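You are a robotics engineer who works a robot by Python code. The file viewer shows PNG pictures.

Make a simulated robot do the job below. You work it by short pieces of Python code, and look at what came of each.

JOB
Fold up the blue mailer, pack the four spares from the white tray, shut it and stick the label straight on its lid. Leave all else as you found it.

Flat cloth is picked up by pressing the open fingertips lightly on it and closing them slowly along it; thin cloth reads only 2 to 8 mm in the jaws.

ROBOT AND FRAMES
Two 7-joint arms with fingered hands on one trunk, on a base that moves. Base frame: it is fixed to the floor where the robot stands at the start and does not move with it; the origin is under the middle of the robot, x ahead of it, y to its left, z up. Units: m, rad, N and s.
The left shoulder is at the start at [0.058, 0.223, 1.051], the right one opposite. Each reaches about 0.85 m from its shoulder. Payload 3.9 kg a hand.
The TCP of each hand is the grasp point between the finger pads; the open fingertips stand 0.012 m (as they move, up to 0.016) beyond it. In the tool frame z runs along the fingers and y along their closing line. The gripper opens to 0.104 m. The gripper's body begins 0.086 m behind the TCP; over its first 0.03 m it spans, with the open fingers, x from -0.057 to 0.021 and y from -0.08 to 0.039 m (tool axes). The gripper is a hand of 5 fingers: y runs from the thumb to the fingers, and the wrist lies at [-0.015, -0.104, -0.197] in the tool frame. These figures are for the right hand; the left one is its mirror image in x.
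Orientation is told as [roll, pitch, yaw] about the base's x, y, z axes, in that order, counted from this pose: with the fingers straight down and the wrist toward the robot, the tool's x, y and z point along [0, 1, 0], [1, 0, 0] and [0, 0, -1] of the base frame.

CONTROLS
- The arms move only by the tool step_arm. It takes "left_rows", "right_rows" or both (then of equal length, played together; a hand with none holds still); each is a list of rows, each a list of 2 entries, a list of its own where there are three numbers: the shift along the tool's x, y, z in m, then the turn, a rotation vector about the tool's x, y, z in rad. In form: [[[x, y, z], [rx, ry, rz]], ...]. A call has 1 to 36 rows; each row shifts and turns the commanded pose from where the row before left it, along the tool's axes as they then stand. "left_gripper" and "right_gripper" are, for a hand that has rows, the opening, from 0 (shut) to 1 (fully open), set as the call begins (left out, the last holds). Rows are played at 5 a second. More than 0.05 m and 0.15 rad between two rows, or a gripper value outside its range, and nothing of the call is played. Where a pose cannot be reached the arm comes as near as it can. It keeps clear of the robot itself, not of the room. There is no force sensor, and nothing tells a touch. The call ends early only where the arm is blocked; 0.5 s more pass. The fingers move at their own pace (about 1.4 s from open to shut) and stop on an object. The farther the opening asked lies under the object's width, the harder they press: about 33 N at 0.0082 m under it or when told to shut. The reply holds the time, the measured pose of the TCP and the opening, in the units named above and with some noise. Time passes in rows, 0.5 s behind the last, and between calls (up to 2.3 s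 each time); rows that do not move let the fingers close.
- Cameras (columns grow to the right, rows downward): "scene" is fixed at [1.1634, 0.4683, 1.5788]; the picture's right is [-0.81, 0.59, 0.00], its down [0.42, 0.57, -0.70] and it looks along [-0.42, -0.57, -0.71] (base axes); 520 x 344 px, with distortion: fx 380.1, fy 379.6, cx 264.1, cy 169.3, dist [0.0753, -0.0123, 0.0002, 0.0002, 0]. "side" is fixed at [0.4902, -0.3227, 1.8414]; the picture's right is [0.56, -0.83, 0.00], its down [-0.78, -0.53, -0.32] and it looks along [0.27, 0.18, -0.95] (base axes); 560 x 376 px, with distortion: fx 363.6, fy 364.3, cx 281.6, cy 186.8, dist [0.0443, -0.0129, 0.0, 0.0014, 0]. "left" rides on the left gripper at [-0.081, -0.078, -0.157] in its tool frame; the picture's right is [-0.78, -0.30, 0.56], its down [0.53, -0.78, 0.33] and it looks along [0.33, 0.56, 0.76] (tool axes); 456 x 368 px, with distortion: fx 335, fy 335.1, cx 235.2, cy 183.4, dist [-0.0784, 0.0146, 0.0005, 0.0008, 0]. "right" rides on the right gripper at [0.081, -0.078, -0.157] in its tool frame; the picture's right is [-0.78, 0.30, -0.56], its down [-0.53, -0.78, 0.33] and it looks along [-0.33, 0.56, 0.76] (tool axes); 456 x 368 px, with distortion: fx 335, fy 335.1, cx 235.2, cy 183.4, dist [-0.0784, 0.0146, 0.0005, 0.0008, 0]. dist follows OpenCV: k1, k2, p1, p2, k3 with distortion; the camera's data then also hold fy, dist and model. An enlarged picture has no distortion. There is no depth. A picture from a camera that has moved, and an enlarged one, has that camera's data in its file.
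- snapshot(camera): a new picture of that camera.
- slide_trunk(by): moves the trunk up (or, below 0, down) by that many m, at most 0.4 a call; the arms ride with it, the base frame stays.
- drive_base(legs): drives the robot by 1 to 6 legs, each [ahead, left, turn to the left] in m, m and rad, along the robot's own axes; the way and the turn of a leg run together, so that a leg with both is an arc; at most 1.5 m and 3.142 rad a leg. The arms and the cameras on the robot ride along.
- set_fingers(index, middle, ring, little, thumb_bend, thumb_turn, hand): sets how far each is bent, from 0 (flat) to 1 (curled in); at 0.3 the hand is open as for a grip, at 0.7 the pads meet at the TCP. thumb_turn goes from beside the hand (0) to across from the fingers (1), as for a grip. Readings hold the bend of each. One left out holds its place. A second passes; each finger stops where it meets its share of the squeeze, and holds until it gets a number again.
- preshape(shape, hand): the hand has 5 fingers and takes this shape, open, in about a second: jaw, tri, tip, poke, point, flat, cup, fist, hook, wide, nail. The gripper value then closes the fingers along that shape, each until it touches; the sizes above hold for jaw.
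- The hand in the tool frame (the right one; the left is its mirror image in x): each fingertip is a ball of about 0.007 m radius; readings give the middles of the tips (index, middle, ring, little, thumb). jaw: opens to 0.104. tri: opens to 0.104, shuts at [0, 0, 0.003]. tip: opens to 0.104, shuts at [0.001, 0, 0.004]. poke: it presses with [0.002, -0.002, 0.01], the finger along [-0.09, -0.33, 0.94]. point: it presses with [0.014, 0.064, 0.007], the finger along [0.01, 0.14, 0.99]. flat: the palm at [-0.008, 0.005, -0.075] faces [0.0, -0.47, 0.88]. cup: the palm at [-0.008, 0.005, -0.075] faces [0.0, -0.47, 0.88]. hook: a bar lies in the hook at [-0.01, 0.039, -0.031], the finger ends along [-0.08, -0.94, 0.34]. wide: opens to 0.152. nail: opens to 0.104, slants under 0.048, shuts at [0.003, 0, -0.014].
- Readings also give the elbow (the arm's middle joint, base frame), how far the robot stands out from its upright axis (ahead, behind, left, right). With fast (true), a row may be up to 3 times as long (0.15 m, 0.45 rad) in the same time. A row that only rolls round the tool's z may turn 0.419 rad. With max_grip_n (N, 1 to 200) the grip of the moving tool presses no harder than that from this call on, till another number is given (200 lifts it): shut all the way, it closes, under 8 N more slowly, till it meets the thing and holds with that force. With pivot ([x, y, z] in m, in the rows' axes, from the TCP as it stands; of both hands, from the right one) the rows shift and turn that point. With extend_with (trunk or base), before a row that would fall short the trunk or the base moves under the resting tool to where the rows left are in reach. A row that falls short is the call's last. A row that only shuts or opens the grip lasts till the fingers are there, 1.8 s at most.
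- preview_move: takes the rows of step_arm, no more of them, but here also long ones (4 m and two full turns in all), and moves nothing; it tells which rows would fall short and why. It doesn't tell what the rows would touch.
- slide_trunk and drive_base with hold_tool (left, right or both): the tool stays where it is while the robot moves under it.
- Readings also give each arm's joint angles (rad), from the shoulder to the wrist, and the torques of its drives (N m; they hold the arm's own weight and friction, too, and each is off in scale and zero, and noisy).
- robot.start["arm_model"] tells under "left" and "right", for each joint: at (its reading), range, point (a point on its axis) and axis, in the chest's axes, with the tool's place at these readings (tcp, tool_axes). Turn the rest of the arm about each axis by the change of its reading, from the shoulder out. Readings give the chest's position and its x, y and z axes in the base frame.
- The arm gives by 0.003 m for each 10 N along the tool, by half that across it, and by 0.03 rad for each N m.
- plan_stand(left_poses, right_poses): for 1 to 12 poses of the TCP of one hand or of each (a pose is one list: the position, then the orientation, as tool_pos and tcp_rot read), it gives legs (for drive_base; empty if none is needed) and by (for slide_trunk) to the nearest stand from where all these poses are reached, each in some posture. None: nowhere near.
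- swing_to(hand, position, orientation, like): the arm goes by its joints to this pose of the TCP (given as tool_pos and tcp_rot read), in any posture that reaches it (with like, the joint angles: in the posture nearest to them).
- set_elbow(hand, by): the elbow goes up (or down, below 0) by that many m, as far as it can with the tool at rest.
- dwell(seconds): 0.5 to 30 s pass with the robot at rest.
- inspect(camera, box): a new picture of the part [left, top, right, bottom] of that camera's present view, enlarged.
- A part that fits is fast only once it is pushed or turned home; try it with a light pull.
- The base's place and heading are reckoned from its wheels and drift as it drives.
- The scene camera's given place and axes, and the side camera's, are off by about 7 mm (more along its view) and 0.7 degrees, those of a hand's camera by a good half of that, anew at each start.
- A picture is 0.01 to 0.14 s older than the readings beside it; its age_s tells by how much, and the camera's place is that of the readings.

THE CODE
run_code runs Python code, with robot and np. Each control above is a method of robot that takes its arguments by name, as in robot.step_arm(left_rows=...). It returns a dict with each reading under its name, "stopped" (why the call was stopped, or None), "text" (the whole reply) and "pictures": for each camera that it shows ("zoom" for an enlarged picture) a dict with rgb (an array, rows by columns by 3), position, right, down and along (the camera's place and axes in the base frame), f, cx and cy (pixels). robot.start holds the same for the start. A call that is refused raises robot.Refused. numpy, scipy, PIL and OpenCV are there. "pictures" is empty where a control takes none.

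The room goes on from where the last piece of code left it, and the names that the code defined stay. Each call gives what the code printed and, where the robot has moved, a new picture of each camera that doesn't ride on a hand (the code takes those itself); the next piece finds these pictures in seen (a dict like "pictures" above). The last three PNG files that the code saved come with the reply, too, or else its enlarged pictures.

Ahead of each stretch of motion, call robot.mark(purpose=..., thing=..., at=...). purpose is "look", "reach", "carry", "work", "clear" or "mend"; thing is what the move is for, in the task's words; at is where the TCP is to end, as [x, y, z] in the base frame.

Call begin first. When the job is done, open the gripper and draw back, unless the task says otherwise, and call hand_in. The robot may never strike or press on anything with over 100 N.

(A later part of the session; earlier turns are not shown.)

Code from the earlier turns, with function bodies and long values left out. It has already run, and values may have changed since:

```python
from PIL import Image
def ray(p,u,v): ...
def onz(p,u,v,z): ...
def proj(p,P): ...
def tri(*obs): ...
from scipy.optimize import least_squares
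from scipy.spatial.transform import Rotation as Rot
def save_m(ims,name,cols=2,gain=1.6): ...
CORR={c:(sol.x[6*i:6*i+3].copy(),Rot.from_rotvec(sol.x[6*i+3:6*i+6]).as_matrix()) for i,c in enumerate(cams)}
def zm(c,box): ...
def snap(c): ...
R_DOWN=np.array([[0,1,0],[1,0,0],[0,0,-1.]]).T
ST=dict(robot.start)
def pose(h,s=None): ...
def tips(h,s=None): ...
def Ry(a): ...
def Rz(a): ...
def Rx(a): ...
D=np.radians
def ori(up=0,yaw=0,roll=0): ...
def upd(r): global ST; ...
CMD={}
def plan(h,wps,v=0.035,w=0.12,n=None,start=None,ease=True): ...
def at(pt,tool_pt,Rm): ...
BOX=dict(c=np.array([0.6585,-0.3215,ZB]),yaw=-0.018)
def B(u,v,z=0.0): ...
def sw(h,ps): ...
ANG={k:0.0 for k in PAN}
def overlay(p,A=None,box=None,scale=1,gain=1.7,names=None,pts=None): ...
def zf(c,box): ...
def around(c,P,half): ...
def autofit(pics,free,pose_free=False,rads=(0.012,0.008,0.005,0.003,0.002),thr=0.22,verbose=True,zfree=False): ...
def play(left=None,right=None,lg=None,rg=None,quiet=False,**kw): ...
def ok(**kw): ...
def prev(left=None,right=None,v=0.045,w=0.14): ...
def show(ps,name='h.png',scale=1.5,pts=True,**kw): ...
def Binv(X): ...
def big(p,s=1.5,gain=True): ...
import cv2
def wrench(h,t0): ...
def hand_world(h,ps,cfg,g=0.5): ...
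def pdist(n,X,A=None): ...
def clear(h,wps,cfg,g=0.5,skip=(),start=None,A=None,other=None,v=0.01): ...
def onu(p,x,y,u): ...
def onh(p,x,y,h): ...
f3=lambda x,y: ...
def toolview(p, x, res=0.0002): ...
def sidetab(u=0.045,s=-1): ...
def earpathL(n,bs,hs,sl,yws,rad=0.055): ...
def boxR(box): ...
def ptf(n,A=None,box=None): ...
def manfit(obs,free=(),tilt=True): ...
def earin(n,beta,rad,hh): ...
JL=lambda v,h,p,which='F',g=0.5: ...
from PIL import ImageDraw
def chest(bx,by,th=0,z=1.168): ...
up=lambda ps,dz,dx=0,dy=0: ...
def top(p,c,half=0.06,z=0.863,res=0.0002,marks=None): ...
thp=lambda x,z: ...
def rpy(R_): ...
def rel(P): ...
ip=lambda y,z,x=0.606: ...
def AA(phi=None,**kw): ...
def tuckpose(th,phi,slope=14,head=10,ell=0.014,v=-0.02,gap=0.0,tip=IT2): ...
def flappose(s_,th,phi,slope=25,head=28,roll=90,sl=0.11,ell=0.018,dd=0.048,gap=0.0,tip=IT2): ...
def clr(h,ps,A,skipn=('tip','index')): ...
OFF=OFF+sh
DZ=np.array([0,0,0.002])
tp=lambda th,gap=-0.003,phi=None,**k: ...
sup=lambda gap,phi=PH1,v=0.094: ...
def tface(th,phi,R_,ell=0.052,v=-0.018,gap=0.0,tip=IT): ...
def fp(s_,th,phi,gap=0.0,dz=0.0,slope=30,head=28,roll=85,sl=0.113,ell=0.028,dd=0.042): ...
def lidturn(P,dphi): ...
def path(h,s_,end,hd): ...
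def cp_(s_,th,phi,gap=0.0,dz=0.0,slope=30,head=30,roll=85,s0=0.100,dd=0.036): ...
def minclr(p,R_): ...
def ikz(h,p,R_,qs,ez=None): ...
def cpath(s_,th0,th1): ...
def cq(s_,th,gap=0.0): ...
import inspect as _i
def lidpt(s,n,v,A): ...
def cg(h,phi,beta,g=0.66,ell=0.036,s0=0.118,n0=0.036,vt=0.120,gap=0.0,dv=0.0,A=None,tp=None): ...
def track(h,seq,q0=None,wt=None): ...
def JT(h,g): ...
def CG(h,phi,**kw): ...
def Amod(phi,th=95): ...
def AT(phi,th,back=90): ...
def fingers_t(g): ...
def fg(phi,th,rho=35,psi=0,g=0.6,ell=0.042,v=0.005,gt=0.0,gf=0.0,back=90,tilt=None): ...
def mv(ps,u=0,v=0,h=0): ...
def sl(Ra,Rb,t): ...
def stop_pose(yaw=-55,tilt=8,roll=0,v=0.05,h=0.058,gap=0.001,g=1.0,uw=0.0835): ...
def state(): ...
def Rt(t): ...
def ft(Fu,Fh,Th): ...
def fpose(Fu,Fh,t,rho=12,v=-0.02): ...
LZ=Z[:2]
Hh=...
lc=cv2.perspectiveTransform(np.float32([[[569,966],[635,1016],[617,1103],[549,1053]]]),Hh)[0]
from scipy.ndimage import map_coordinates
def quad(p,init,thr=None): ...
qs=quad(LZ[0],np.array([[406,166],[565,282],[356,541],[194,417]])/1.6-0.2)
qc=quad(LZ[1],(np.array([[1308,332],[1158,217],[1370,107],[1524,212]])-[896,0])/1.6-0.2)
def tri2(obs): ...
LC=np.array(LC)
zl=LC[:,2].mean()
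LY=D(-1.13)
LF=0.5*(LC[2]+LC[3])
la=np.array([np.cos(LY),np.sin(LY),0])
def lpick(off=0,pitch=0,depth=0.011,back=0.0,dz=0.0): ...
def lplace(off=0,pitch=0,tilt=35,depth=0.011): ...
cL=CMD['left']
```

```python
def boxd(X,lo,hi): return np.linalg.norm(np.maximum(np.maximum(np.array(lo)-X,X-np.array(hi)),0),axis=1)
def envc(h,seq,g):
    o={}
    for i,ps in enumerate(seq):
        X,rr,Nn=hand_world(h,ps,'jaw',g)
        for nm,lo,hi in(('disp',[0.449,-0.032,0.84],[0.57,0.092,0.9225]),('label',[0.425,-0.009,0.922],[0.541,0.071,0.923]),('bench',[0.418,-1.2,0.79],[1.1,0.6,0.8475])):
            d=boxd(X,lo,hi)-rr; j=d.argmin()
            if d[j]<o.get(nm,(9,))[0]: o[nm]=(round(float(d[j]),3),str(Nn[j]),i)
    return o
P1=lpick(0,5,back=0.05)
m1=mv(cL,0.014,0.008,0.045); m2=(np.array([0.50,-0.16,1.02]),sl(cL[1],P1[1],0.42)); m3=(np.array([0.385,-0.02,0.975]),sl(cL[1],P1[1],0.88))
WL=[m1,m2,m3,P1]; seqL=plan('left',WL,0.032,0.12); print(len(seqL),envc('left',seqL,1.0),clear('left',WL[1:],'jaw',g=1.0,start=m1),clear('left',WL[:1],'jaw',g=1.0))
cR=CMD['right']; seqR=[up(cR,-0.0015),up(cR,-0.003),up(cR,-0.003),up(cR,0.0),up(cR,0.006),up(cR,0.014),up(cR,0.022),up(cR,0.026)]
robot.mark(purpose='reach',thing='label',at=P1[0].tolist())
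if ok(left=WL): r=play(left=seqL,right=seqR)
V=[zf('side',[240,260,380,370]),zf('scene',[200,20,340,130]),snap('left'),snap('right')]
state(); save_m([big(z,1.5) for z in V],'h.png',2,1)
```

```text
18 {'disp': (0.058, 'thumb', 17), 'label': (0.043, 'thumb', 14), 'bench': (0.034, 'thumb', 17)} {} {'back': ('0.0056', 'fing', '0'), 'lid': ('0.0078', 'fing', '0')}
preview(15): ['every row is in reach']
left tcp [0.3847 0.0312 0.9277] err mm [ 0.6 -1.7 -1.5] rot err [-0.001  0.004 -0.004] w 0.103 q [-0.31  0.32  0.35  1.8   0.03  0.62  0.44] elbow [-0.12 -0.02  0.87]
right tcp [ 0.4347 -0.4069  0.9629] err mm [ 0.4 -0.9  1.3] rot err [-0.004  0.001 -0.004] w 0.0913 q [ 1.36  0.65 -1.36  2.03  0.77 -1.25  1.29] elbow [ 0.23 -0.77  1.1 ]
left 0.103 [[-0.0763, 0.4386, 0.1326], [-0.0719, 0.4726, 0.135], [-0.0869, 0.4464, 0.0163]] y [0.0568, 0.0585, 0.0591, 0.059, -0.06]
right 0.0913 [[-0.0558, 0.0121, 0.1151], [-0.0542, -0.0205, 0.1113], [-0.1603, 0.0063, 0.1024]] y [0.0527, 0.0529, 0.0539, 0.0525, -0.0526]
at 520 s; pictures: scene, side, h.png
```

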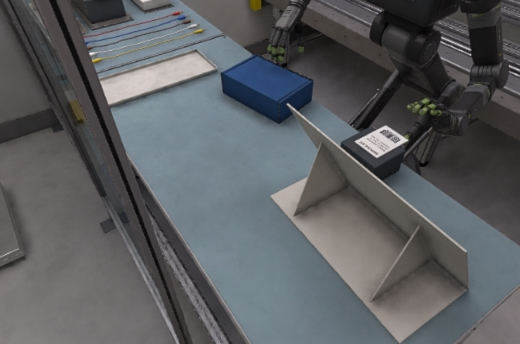

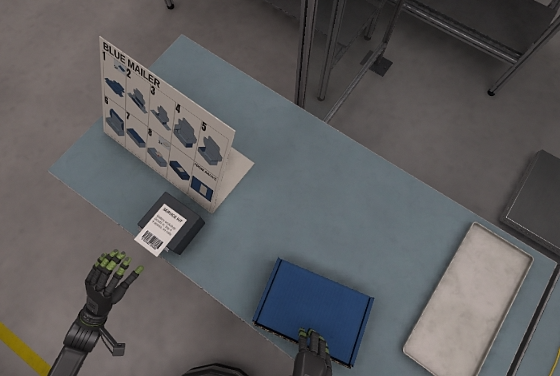

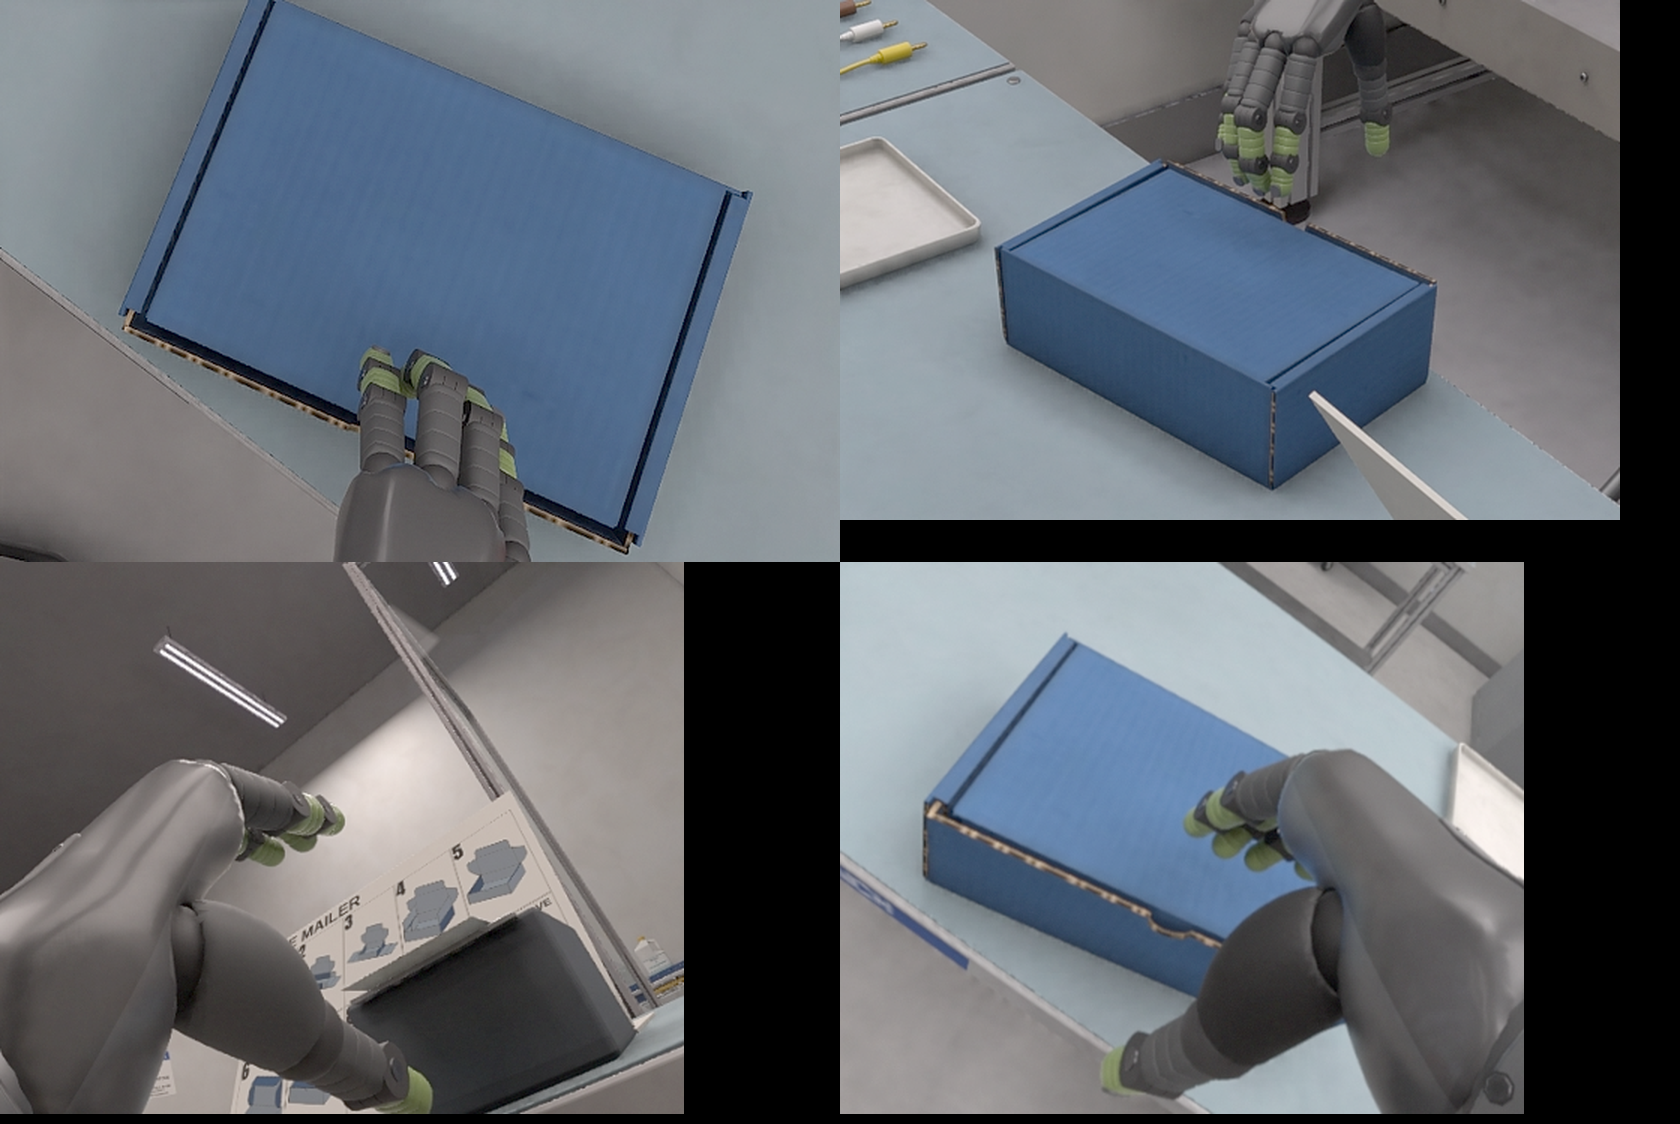

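```python
z=zm('left',[200,190,380,320]); im=Image.fromarray(big(z,2.5)); d=ImageDraw.Draw(im)
pts=np.array([LC[2],LC[3],LC[2]+la*0.0245,LC[3]+la*0.0245,[0.4506,0.0808,0.9215],[0.4499,-0.0188,0.9215]])
for x,y in (proj(z,pts)+0.5)*2.5: d.ellipse([x-4,y-4,x+4,y+4],outline=(255,255,0))
s=zf('side',[70,180,220,300]); 
save_m([np.array(im),overlay(s,scale=1.5,pts=tips('left'))],'h.png',2,1); zl_=z
```

```text
at 520 s; pictures: none, as the robot has not moved
```

View /workdir/runs/start0/h.png

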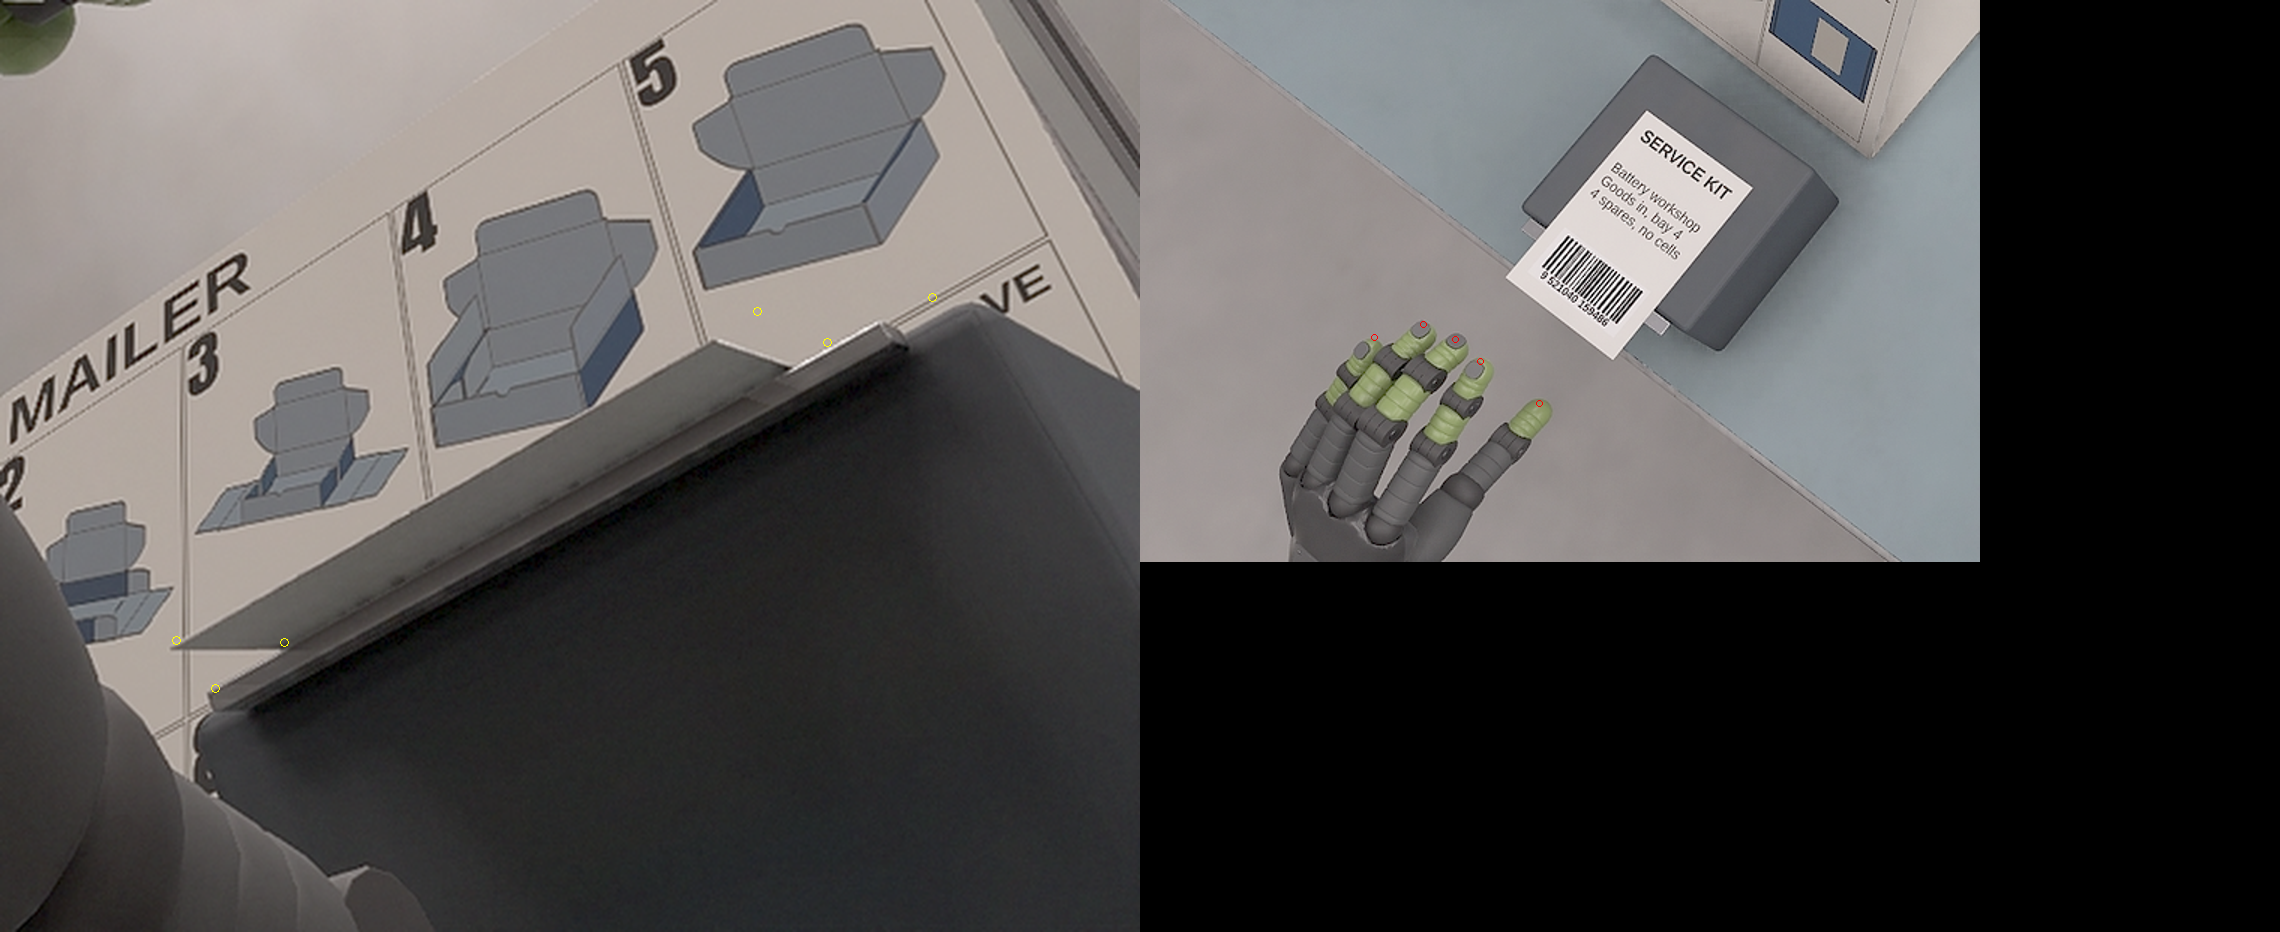

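```python
obs=np.array([[716,340],[171,649],[882,323],[208,694]])/2.5-0.5
P3d=np.array([LC[2],LC[3],[0.4499,-0.0188,0.9220],[0.4506,0.0808,0.9220]])
f=lambda x:(proj(zl_,P3d+x)-obs).ravel()
s_=least_squares(f,np.zeros(3),x_scale=0.001); print(s_.x.round(4),s_.fun.round(1), 'cam',zl_['position'].round(4),zl_['along'])
s2=least_squares(lambda x:f(x)[:4],np.zeros(3),x_scale=0.001); print(s2.x.round(4),s2.fun.round(1))
# hand as seen by the fixed cameras
T_=tips('left'); zs=around('side',T_[[0,4]].mean(0),0.09); zc=around('scene',T_[[0,4]].mean(0),0.09)
ims=[]
for z in(zs,zc):
    im=Image.fromarray(big(z,2)); d=ImageDraw.Draw(im)
    for t in T_:
        x,y=(proj(z,(t-DZ)[None])[0]+0.5)*2; r_=0.007*z['f']*2/np.linalg.norm(t-z['position']); d.ellipse([x-r_,y-r_,x+r_,y+r_],outline=(255,0,0))
    ims.append(np.array(im))
save_m(ims,'h.png',2,1)
```

```text
[0.0116 0.0077 0.0025] [ 0.3  0.8 -0.1  0.4  0.2 -0.1 -0.4 -1.2] cam [ 0.2182 -0.0463  0.8656] [0.81797829 0.31895368 0.47886672]
[0.0117 0.0077 0.0027] [ 0.1  0.2 -0.1 -0.2]
at 520 s; pictures: none, as the robot has not moved
```

View /workdir/runs/start0/h.png

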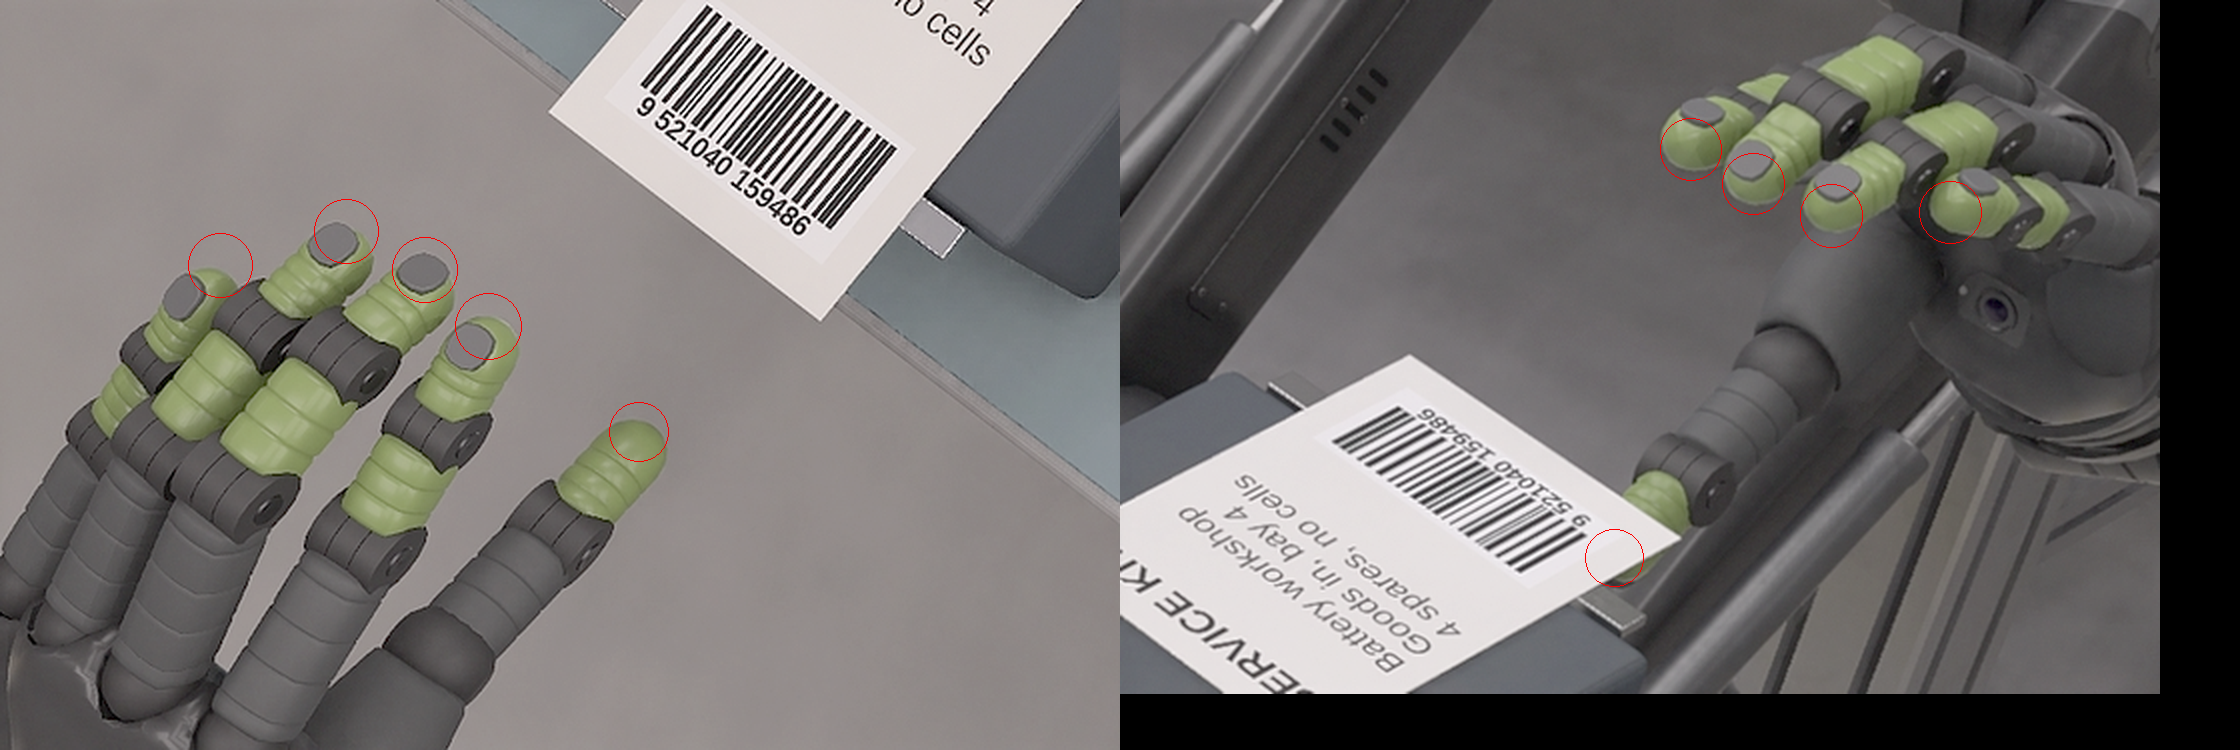

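```python
print((proj(zl_,P3d)+0.5)*2.5, zl_['f'],zl_['rgb'].shape, CORR['left'][0], np.degrees(Rot.from_matrix(CORR['left'][1]).as_rotvec()))
p=snap('left'); im=Image.fromarray(big(p,4)); d=ImageDraw.Draw(im)
for off,col in(([0,0,0],(255,255,0)),([0.0116,0.0077,0.0025],(0,255,255))):
    for x,y in (proj(p,P3d+off)+0.5)*4: d.ellipse([x-4,y-4,x+4,y+4],outline=col)
for t in tips('left'):
    x,y=(proj(p,t[None])[0]+0.5)*4; r_=0.007*p['f']*4/np.linalg.norm(t-p['position']); d.ellipse([x-r_,y-r_,x+r_,y+r_],outline=(255,0,0))
im.crop((500,500,1824,1472)).save('h.png'); z2=zm('left',[200,190,380,320])
```

```text
[[757.37962468 311.70936011]
 [176.5920375  640.31700481]
 [929.95375186 293.52597565]
 [214.18212695 684.18780997]] 829.0 (373, 456, 3) [-0.00034322 -0.00187897  0.00099771] [ 0.12784414  0.33557958 -0.09148972]
at 520 s; pictures: h.png
```

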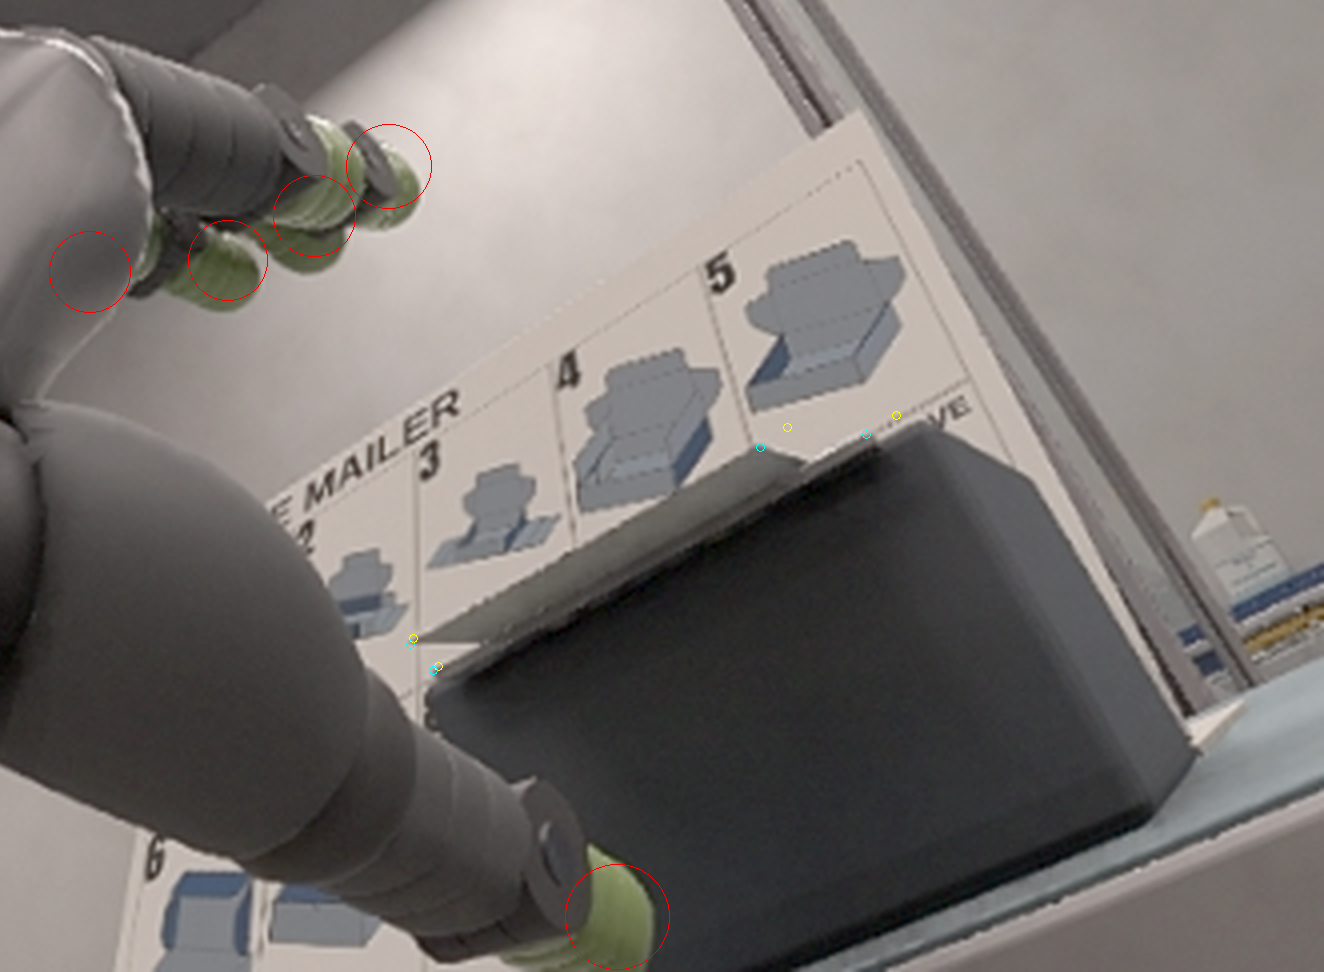

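```python
LOFF=np.array([0.004,0.0015,0.0005])
P2=lpick(0,5,depth=0.0115); P2=(P2[0]+LOFF,P2[1])
robot.mark(purpose='reach',thing='label',at=P2[0].tolist())
cl=CMD['left']; upd(robot.preshape(shape='tri',hand='left')); CMD['left']=cl
Pm=(P2[0]-P2[1][:,2]*0.03,P2[1])
seq=[(cl[0]+(P2[0]-cl[0])*f,P2[1]) for f in(0.05,0.15,0.3,0.47,0.64,0.79,0.9,0.97,1.0)]
r=play(left=seq,lg=0.22)
p,Rm=pose('left'); print(((tips('left')-p)@Rm).round(4).tolist())
V=[zf('side',[100,190,200,275]),zf('scene',[340,90,460,180]),snap('left')]
save_m([big(z,1.5) for z in V],'h.png',2,1)
```

```text
left tcp [0.4386 0.0346 0.9239] err mm [ 0.2  1.2 -1.4] rot err [-0.001  0.007 -0.001] w 0.0222 q [-0.13  0.35  0.28  1.66  0.02  0.6   0.43] elbow [-0.06 -0.02  0.86]
[[-0.0081, 0.0189, 0.0035], [0.0094, 0.0187, 0.0043], [0.0245, -0.0069, -0.0549], [0.0356, -0.0079, -0.0619], [-0.0, -0.0206, 0.0031]]
at 523 s; pictures: scene, side, h.png
```

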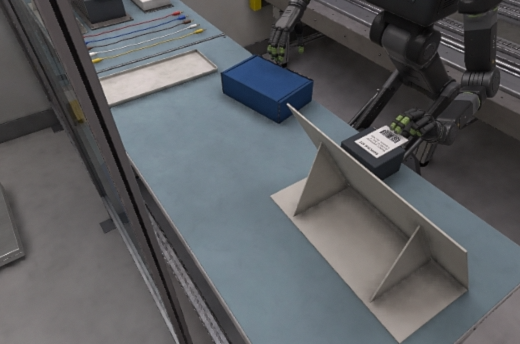

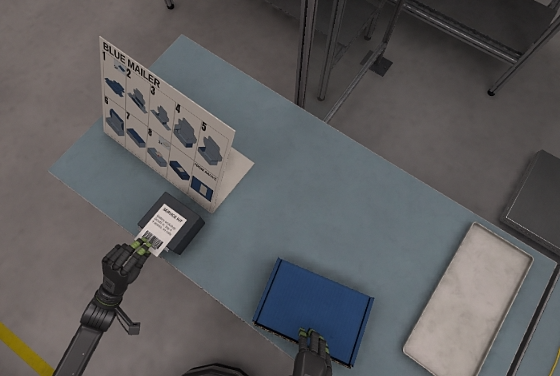

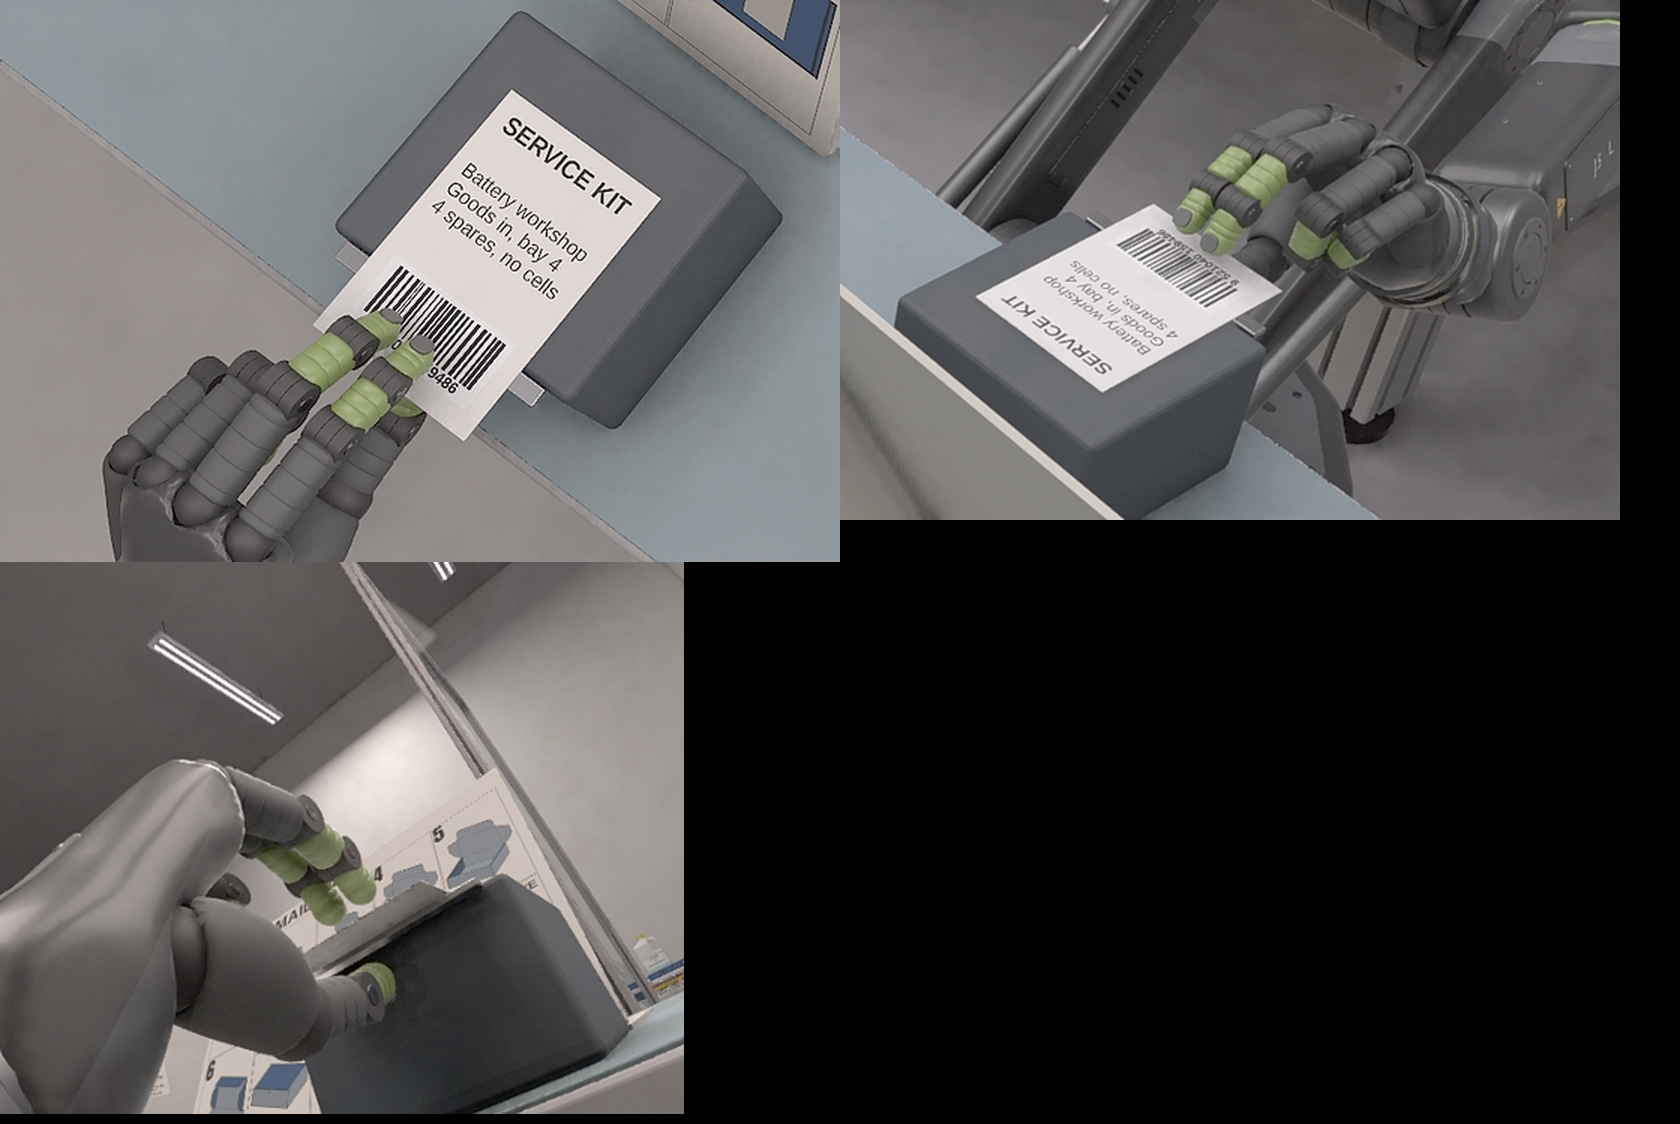

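```python
r=play(left=[P2],lg=0.0,max_grip_n=12)
p,Rm=pose('left'); print(((tips('left')-p)@Rm).round(4).tolist()); tl0=np.array(ST['left_joint torques'])
V0=[zf('side',[100,190,200,275]),zf('scene',[340,90,460,180])]
robot.mark(purpose='carry',thing='label',at=up(P2,0.016,-0.006)[0].tolist())
r=play(left=[up(P2,0.002,-0.0005),up(P2,0.006,-0.002),up(P2,0.011,-0.004),up(P2,0.016,-0.006)])
print(wrench('left',tl0).round(1))
V=[zf('side',[100,190,200,275]),zf('scene',[340,90,460,180]),snap('left')]
save_m([big(z,1.5) for z in V+V0[1:]],'h.png',2,1)
```

```text
left tcp [0.439  0.0341 0.9246] err mm [ 0.6  0.7 -0.7] rot err [-0.001  0.003 -0.001] w 0.0002 q [-0.13  0.34  0.28  1.66  0.02  0.6   0.43] elbow [-0.06 -0.02  0.86]
[[-0.0086, 0.0068, 0.0045], [0.0092, 0.0058, 0.004], [0.0241, -0.0077, -0.058], [0.0358, -0.0074, -0.0633], [-0.0005, -0.0051, 0.0015]]
left tcp [0.4337 0.0332 0.9393] err mm [ 1.3 -0.2 -2. ] rot err [-0.001  0.007 -0.001] w 0.0002 q [-0.16  0.35  0.29  1.72  0.02  0.55  0.44] elbow [-0.07 -0.02  0.86]
[0.  1.3 1.9]
at 526 s; pictures: scene, side, h.png
```

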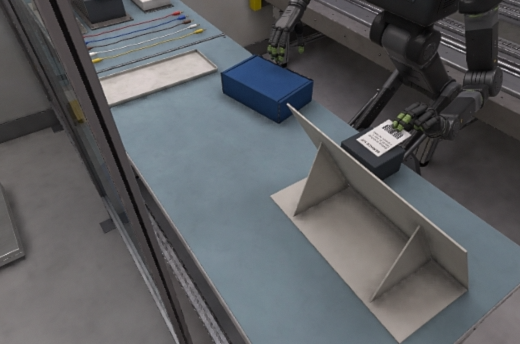

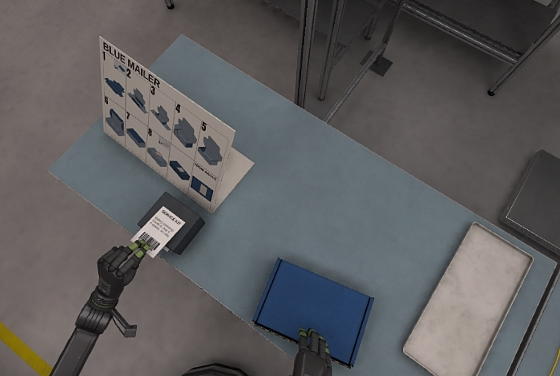

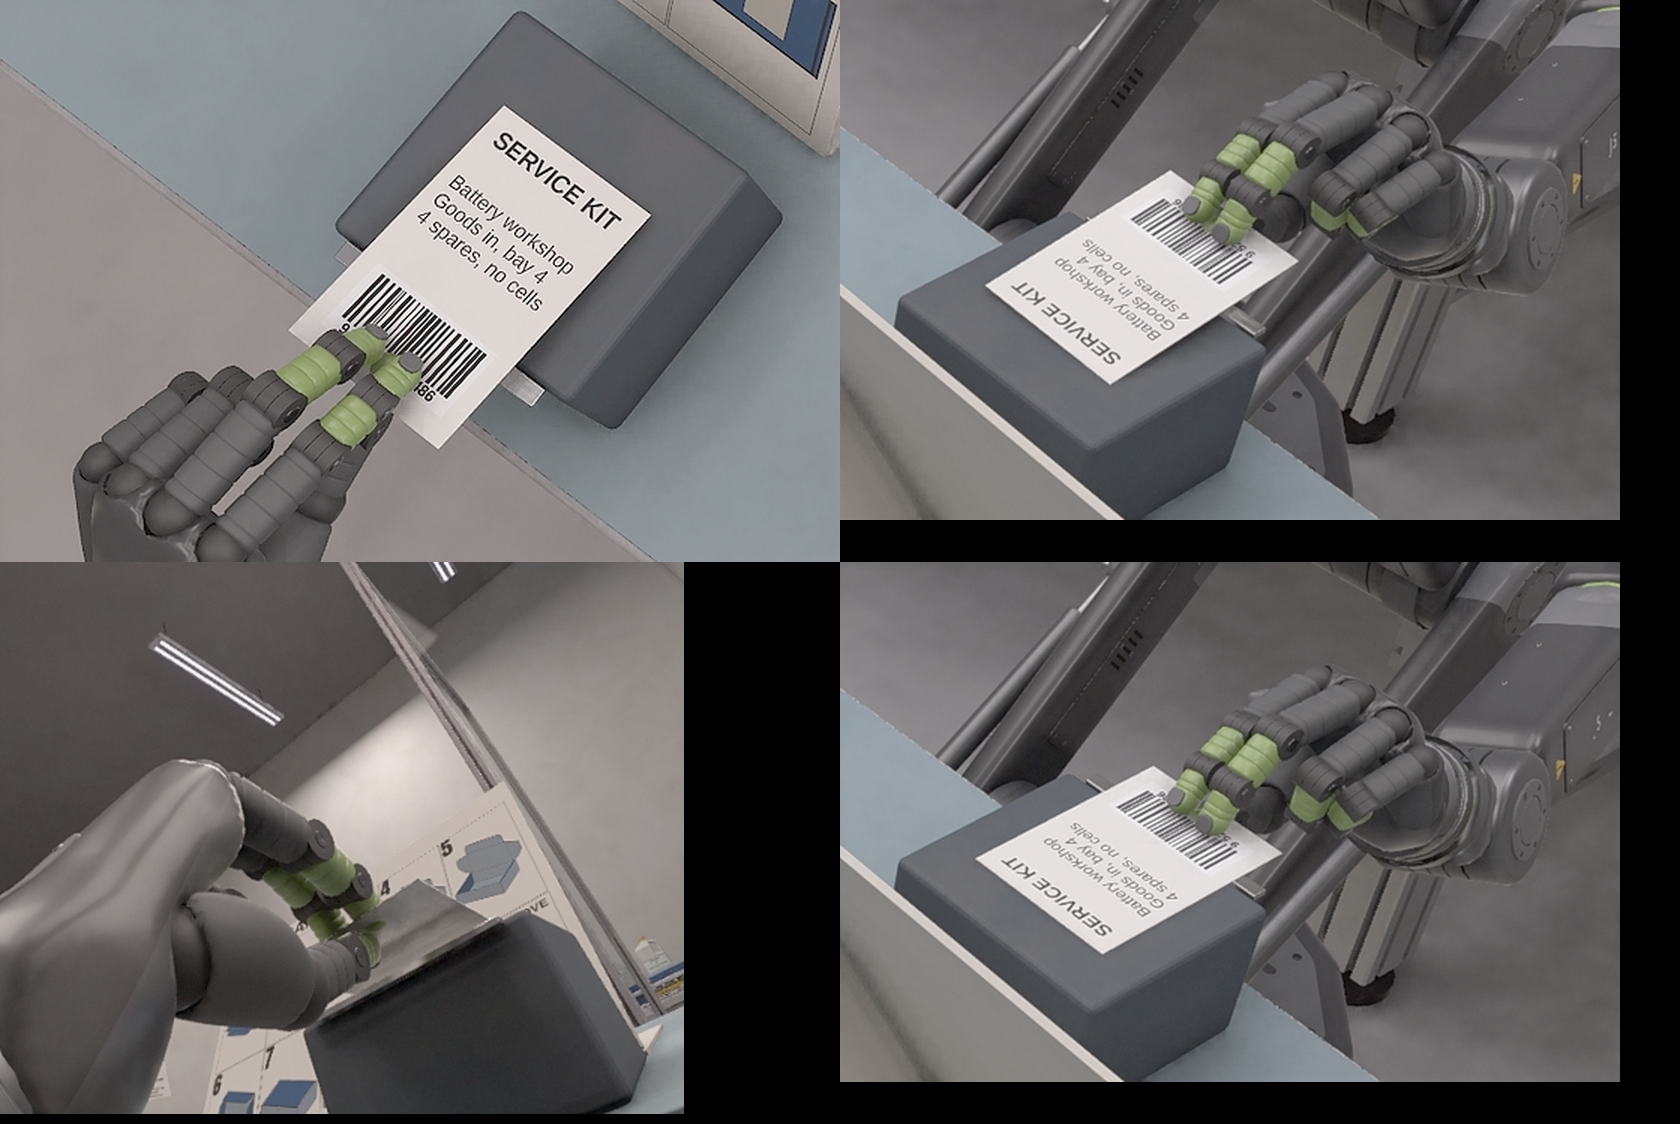

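```python
BOX0=dict(BOX); ANG.update(AT(-0.7,90,90)); ANG['front']=86
Vb=[zf('side',[240,250,390,376]),zf('scene',[200,20,340,130]),snap('right')]
autofit(Vb,['back','front'],pose_free=True,rads=(0.005,0.003,0.002))
def rpress(u,v,h,tilt=30,head=80,roll=-15,tip=(-0.003,0.007,0.004)):
    return at(B(u,v,h)+DZ,tip,Rz(BOX['yaw']+D(head))@Ry(-D(tilt))@Rx(D(roll))@R_DOWN)
Lp=lplace(0,-8,tilt=38); Y,r2,N2=hand_world('left',Lp,'jaw',0.1)
print('left',Binv(Lp[0]).round(3),{n:round(float((pdist(n,Y)-r2).min()),3) for n in('front','lid')})
for tilt,head,roll in[(25,45,0),(30,65,0),(30,80,-15),(40,70,0),(40,70,-15),(45,60,0),(45,60,15),(20,70,-15),(35,75,0),(50,75,0)]:
    ps=rpress(0.048,-0.02,0.09,tilt,head,roll); X,rr,Nn=hand_world('right',ps,'jaw',0.0); d=np.linalg.norm(X[:,None]-Y[None],axis=2)-rr[:,None]-r2[None]; j,k=np.unravel_index(d.argmin(),d.shape)
    dl=pdist('lid',X)-rr
    print(tilt,head,roll,'sw %.3f'%sw('right',ps),'other %.3f'%d.min(),Nn[j],N2[k],'cam-other %.3f'%d[Nn=='cam'].min(),'lid',{n:round(float(dl[Nn==n].min()),3) for n in('fing','thumb','palm','cam')})
show(Vb)
```

```text
fit {'back': (87.2, 31), 'front': (88.7, 56)} box [ 0.5416 -0.3924  0.8495] 0.2001 n [43, 220, 52] med mm 0.64
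left [-0.026 -0.02   0.145] {'front': 0.05, 'lid': 0.044}
25 45 0 sw 0.541 other -0.001 cam palm cam-other -0.001 lid {'fing': 0.005, 'thumb': 0.0, 'palm': 0.084, 'cam': 0.102}
30 65 0 sw 0.602 other 0.029 palm fing cam-other 0.057 lid {'fing': 0.005, 'thumb': -0.001, 'palm': 0.081, 'cam': 0.085}
30 80 -15 sw 0.601 other 0.014 fing fing cam-other 0.053 lid {'fing': 0.003, 'thumb': -0.002, 'palm': 0.077, 'cam': 0.066}
40 70 0 sw 0.624 other 0.028 fing fing cam-other 0.068 lid {'fing': 0.005, 'thumb': -0.003, 'palm': 0.074, 'cam': 0.064}
40 70 -15 sw 0.574 other 0.009 fing fing cam-other 0.022 lid {'fing': 0.004, 'thumb': -0.003, 'palm': 0.069, 'cam': 0.05}
45 60 0 sw 0.591 other 0.022 fing fing cam-other 0.032 lid {'fing': 0.005, 'thumb': -0.004, 'palm': 0.064, 'cam': 0.052}
45 60 15 sw 0.642 other 0.039 fing fing cam-other 0.083 lid {'fing': 0.004, 'thumb': -0.003, 'palm': 0.06, 'cam': 0.065}
20 70 -15 sw 0.566 other 0.012 palm fing cam-other 0.032 lid {'fing': 0.003, 'thumb': 0.001, 'palm': 0.082, 'cam': 0.088}
35 75 0 sw 0.638 other 0.030 fing fing cam-other 0.086 lid {'fing': 0.005, 'thumb': -0.002, 'palm': 0.078, 'cam': 0.078}
50 75 0 sw 0.651 other 0.030 fing fing cam-other 0.092 lid {'fing': 0.005, 'thumb': -0.005, 'palm': 0.057, 'cam': 0.051}
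at 526 s; pictures: h.png
```

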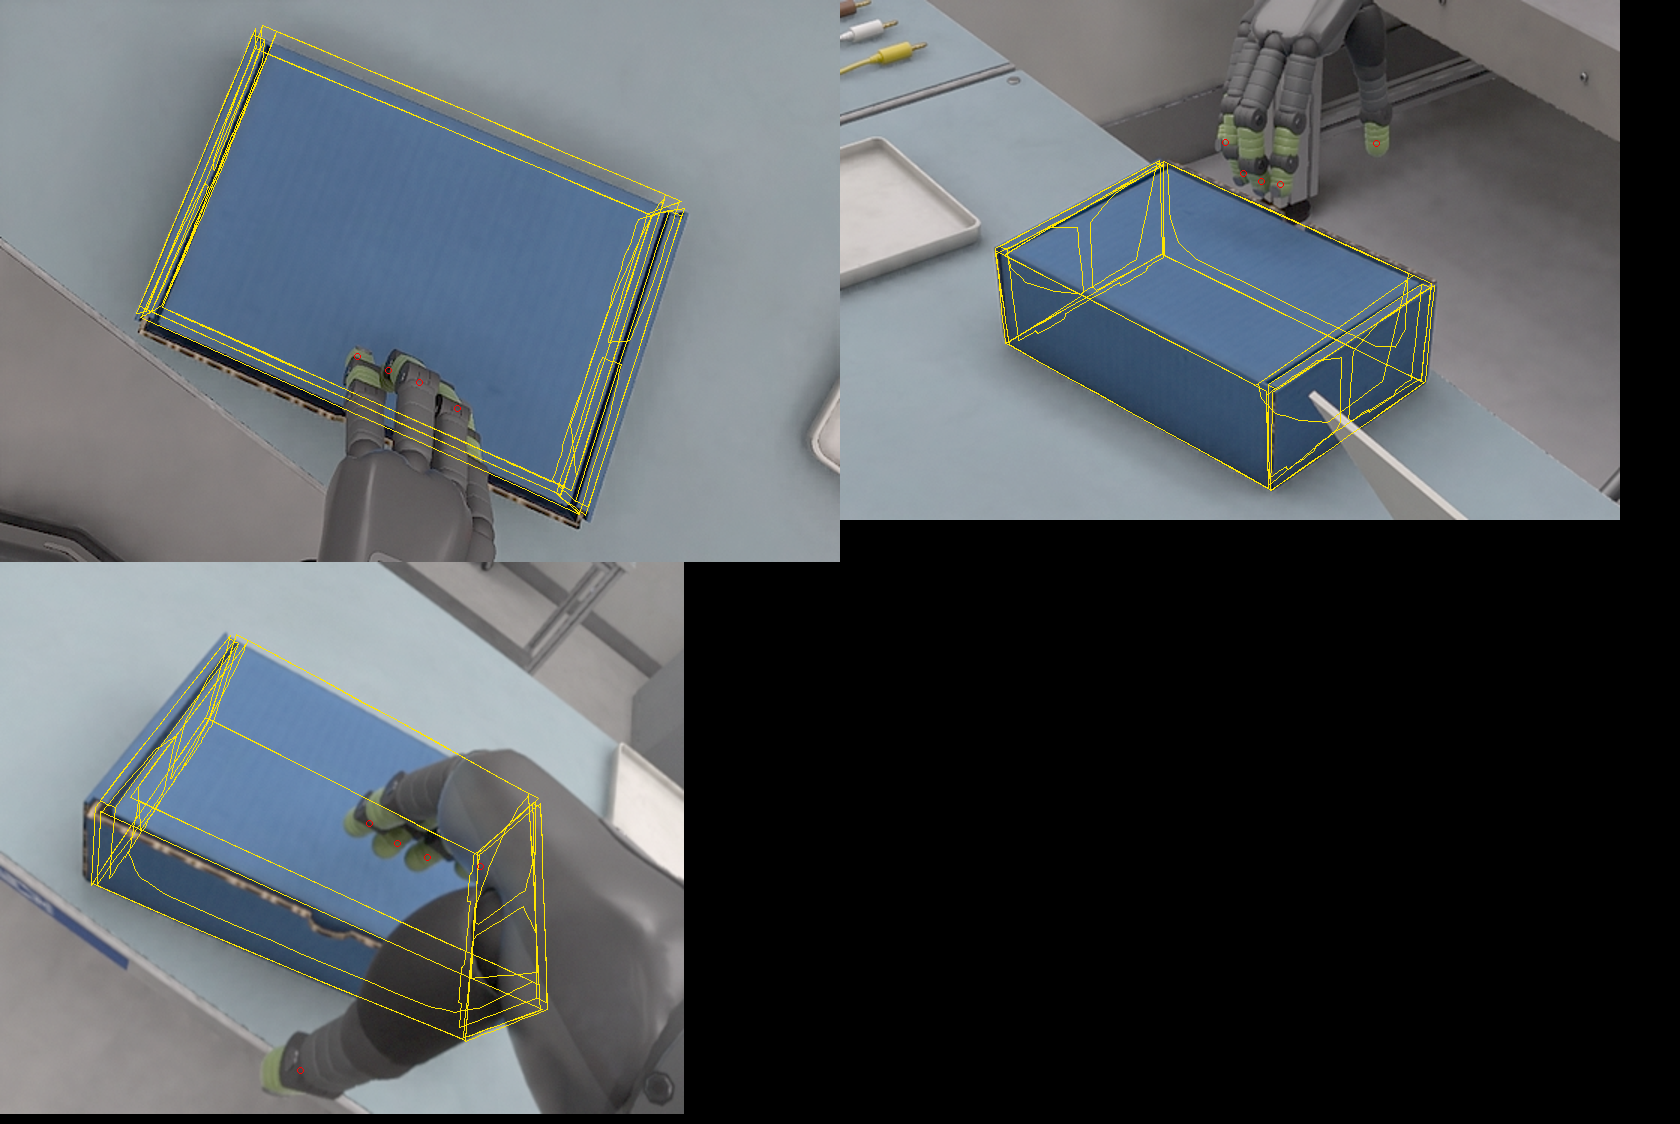

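```python
zs=zf('side',[245,252,385,372]); zc=zf('scene',[212,45,322,130])
def rect(p,c,yaw,hu=0.11,hv=0.15,z=0.9262,res=0.0003):
    nu=int(round(2*hu/res)); nv=int(round(2*hv/res)); us=hu-(np.arange(nu)+.5)*res; vs=hv-(np.arange(nv)+.5)*res
    U,Vv=np.meshgrid(us,vs,indexing='ij'); X=np.c_[c[0]+U.ravel()*np.cos(yaw)-Vv.ravel()*np.sin(yaw),c[1]+U.ravel()*np.sin(yaw)+Vv.ravel()*np.cos(yaw),np.full(U.size,z)]
    uv=proj(p,X).astype(np.float32); a=cv2.remap(big(p,1),uv[:,0].reshape(nu,nv),uv[:,1].reshape(nu,nv),cv2.INTER_CUBIC)
    return a,us,vs
def grid(a,us,vs,step=0.02):
    im=Image.fromarray(a); d=ImageDraw.Draw(im,'RGBA'); res=us[0]-us[1]
    for u in np.arange(-0.1,0.101,step): r_=(us[0]-u)/res; d.line([(0,r_),(a.shape[1],r_)],fill=(255,255,0,50)); d.text((2,r_-10),'%.2f'%u,fill=(255,255,0,255))
    for v in np.arange(-0.14,0.141,step): c_=(vs[0]-v)/res; d.line([(c_,0),(c_,a.shape[0])],fill=(255,255,0,50)); d.text((c_+2,2),'%.2f'%v,fill=(255,255,0,255))
    return np.array(im)
def lidfit(p,c,yaw):
    a,us,vs=rect(p,c,yaw); g=a.astype(float).mean(2); out={}
    for nm,v0 in(('L',0.115),('R',-0.115)):
        m=abs(vs-v0)<0.008; rows=np.where(abs(us)<0.06)[0][::4]; P=[]
        for i in rows:
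            pr=g[i,m]; w=np.maximum(np.median(pr)-pr-0.4*(np.median(pr)-pr.min()),0); P.append((us[i],(w*vs[m]).sum()/w.sum()))
        P=np.array(P); k=np.polyfit(P[:,0],P[:,1],1); out[nm]=(np.degrees(np.arctan(k[0])).round(2),k[1].round(4))
    bl=a[...,2].astype(float)-a[...,0]; m=abs(us-0.077)<0.012; P=[]
    for j in np.where(abs(vs)<0.1)[0][::4]:
        gr=np.maximum(np.diff(bl[m,j]),0)**3; P.append((vs[j],(gr*(us[m][:-1]+us[m][1:])/2).sum()/gr.sum()))
    P=np.array(P); k=np.polyfit(P[:,0],P[:,1],1); out['back']=(-np.degrees(np.arctan(k[0])).round(2),k[1].round(4))
    return out,grid(a,us,vs)
o1,i1=lidfit(zs,BOX['c'],BOX['yaw']); o2,i2=lidfit(zc,BOX['c'],BOX['yaw']); print(o1,o2)
save_m([i1,i2],'h.png',2,1)
```

```text
{'L': (np.float64(0.09), np.float64(0.113)), 'R': (np.float64(-0.01), np.float64(-0.1157)), 'back': (np.float64(0.12), np.float64(0.0762))} {'L': (np.float64(-0.32), np.float64(0.116)), 'R': (np.float64(-0.62), np.float64(-0.1127)), 'back': (np.float64(-0.03), np.float64(0.0768))}
at 526 s; pictures: h.png
```

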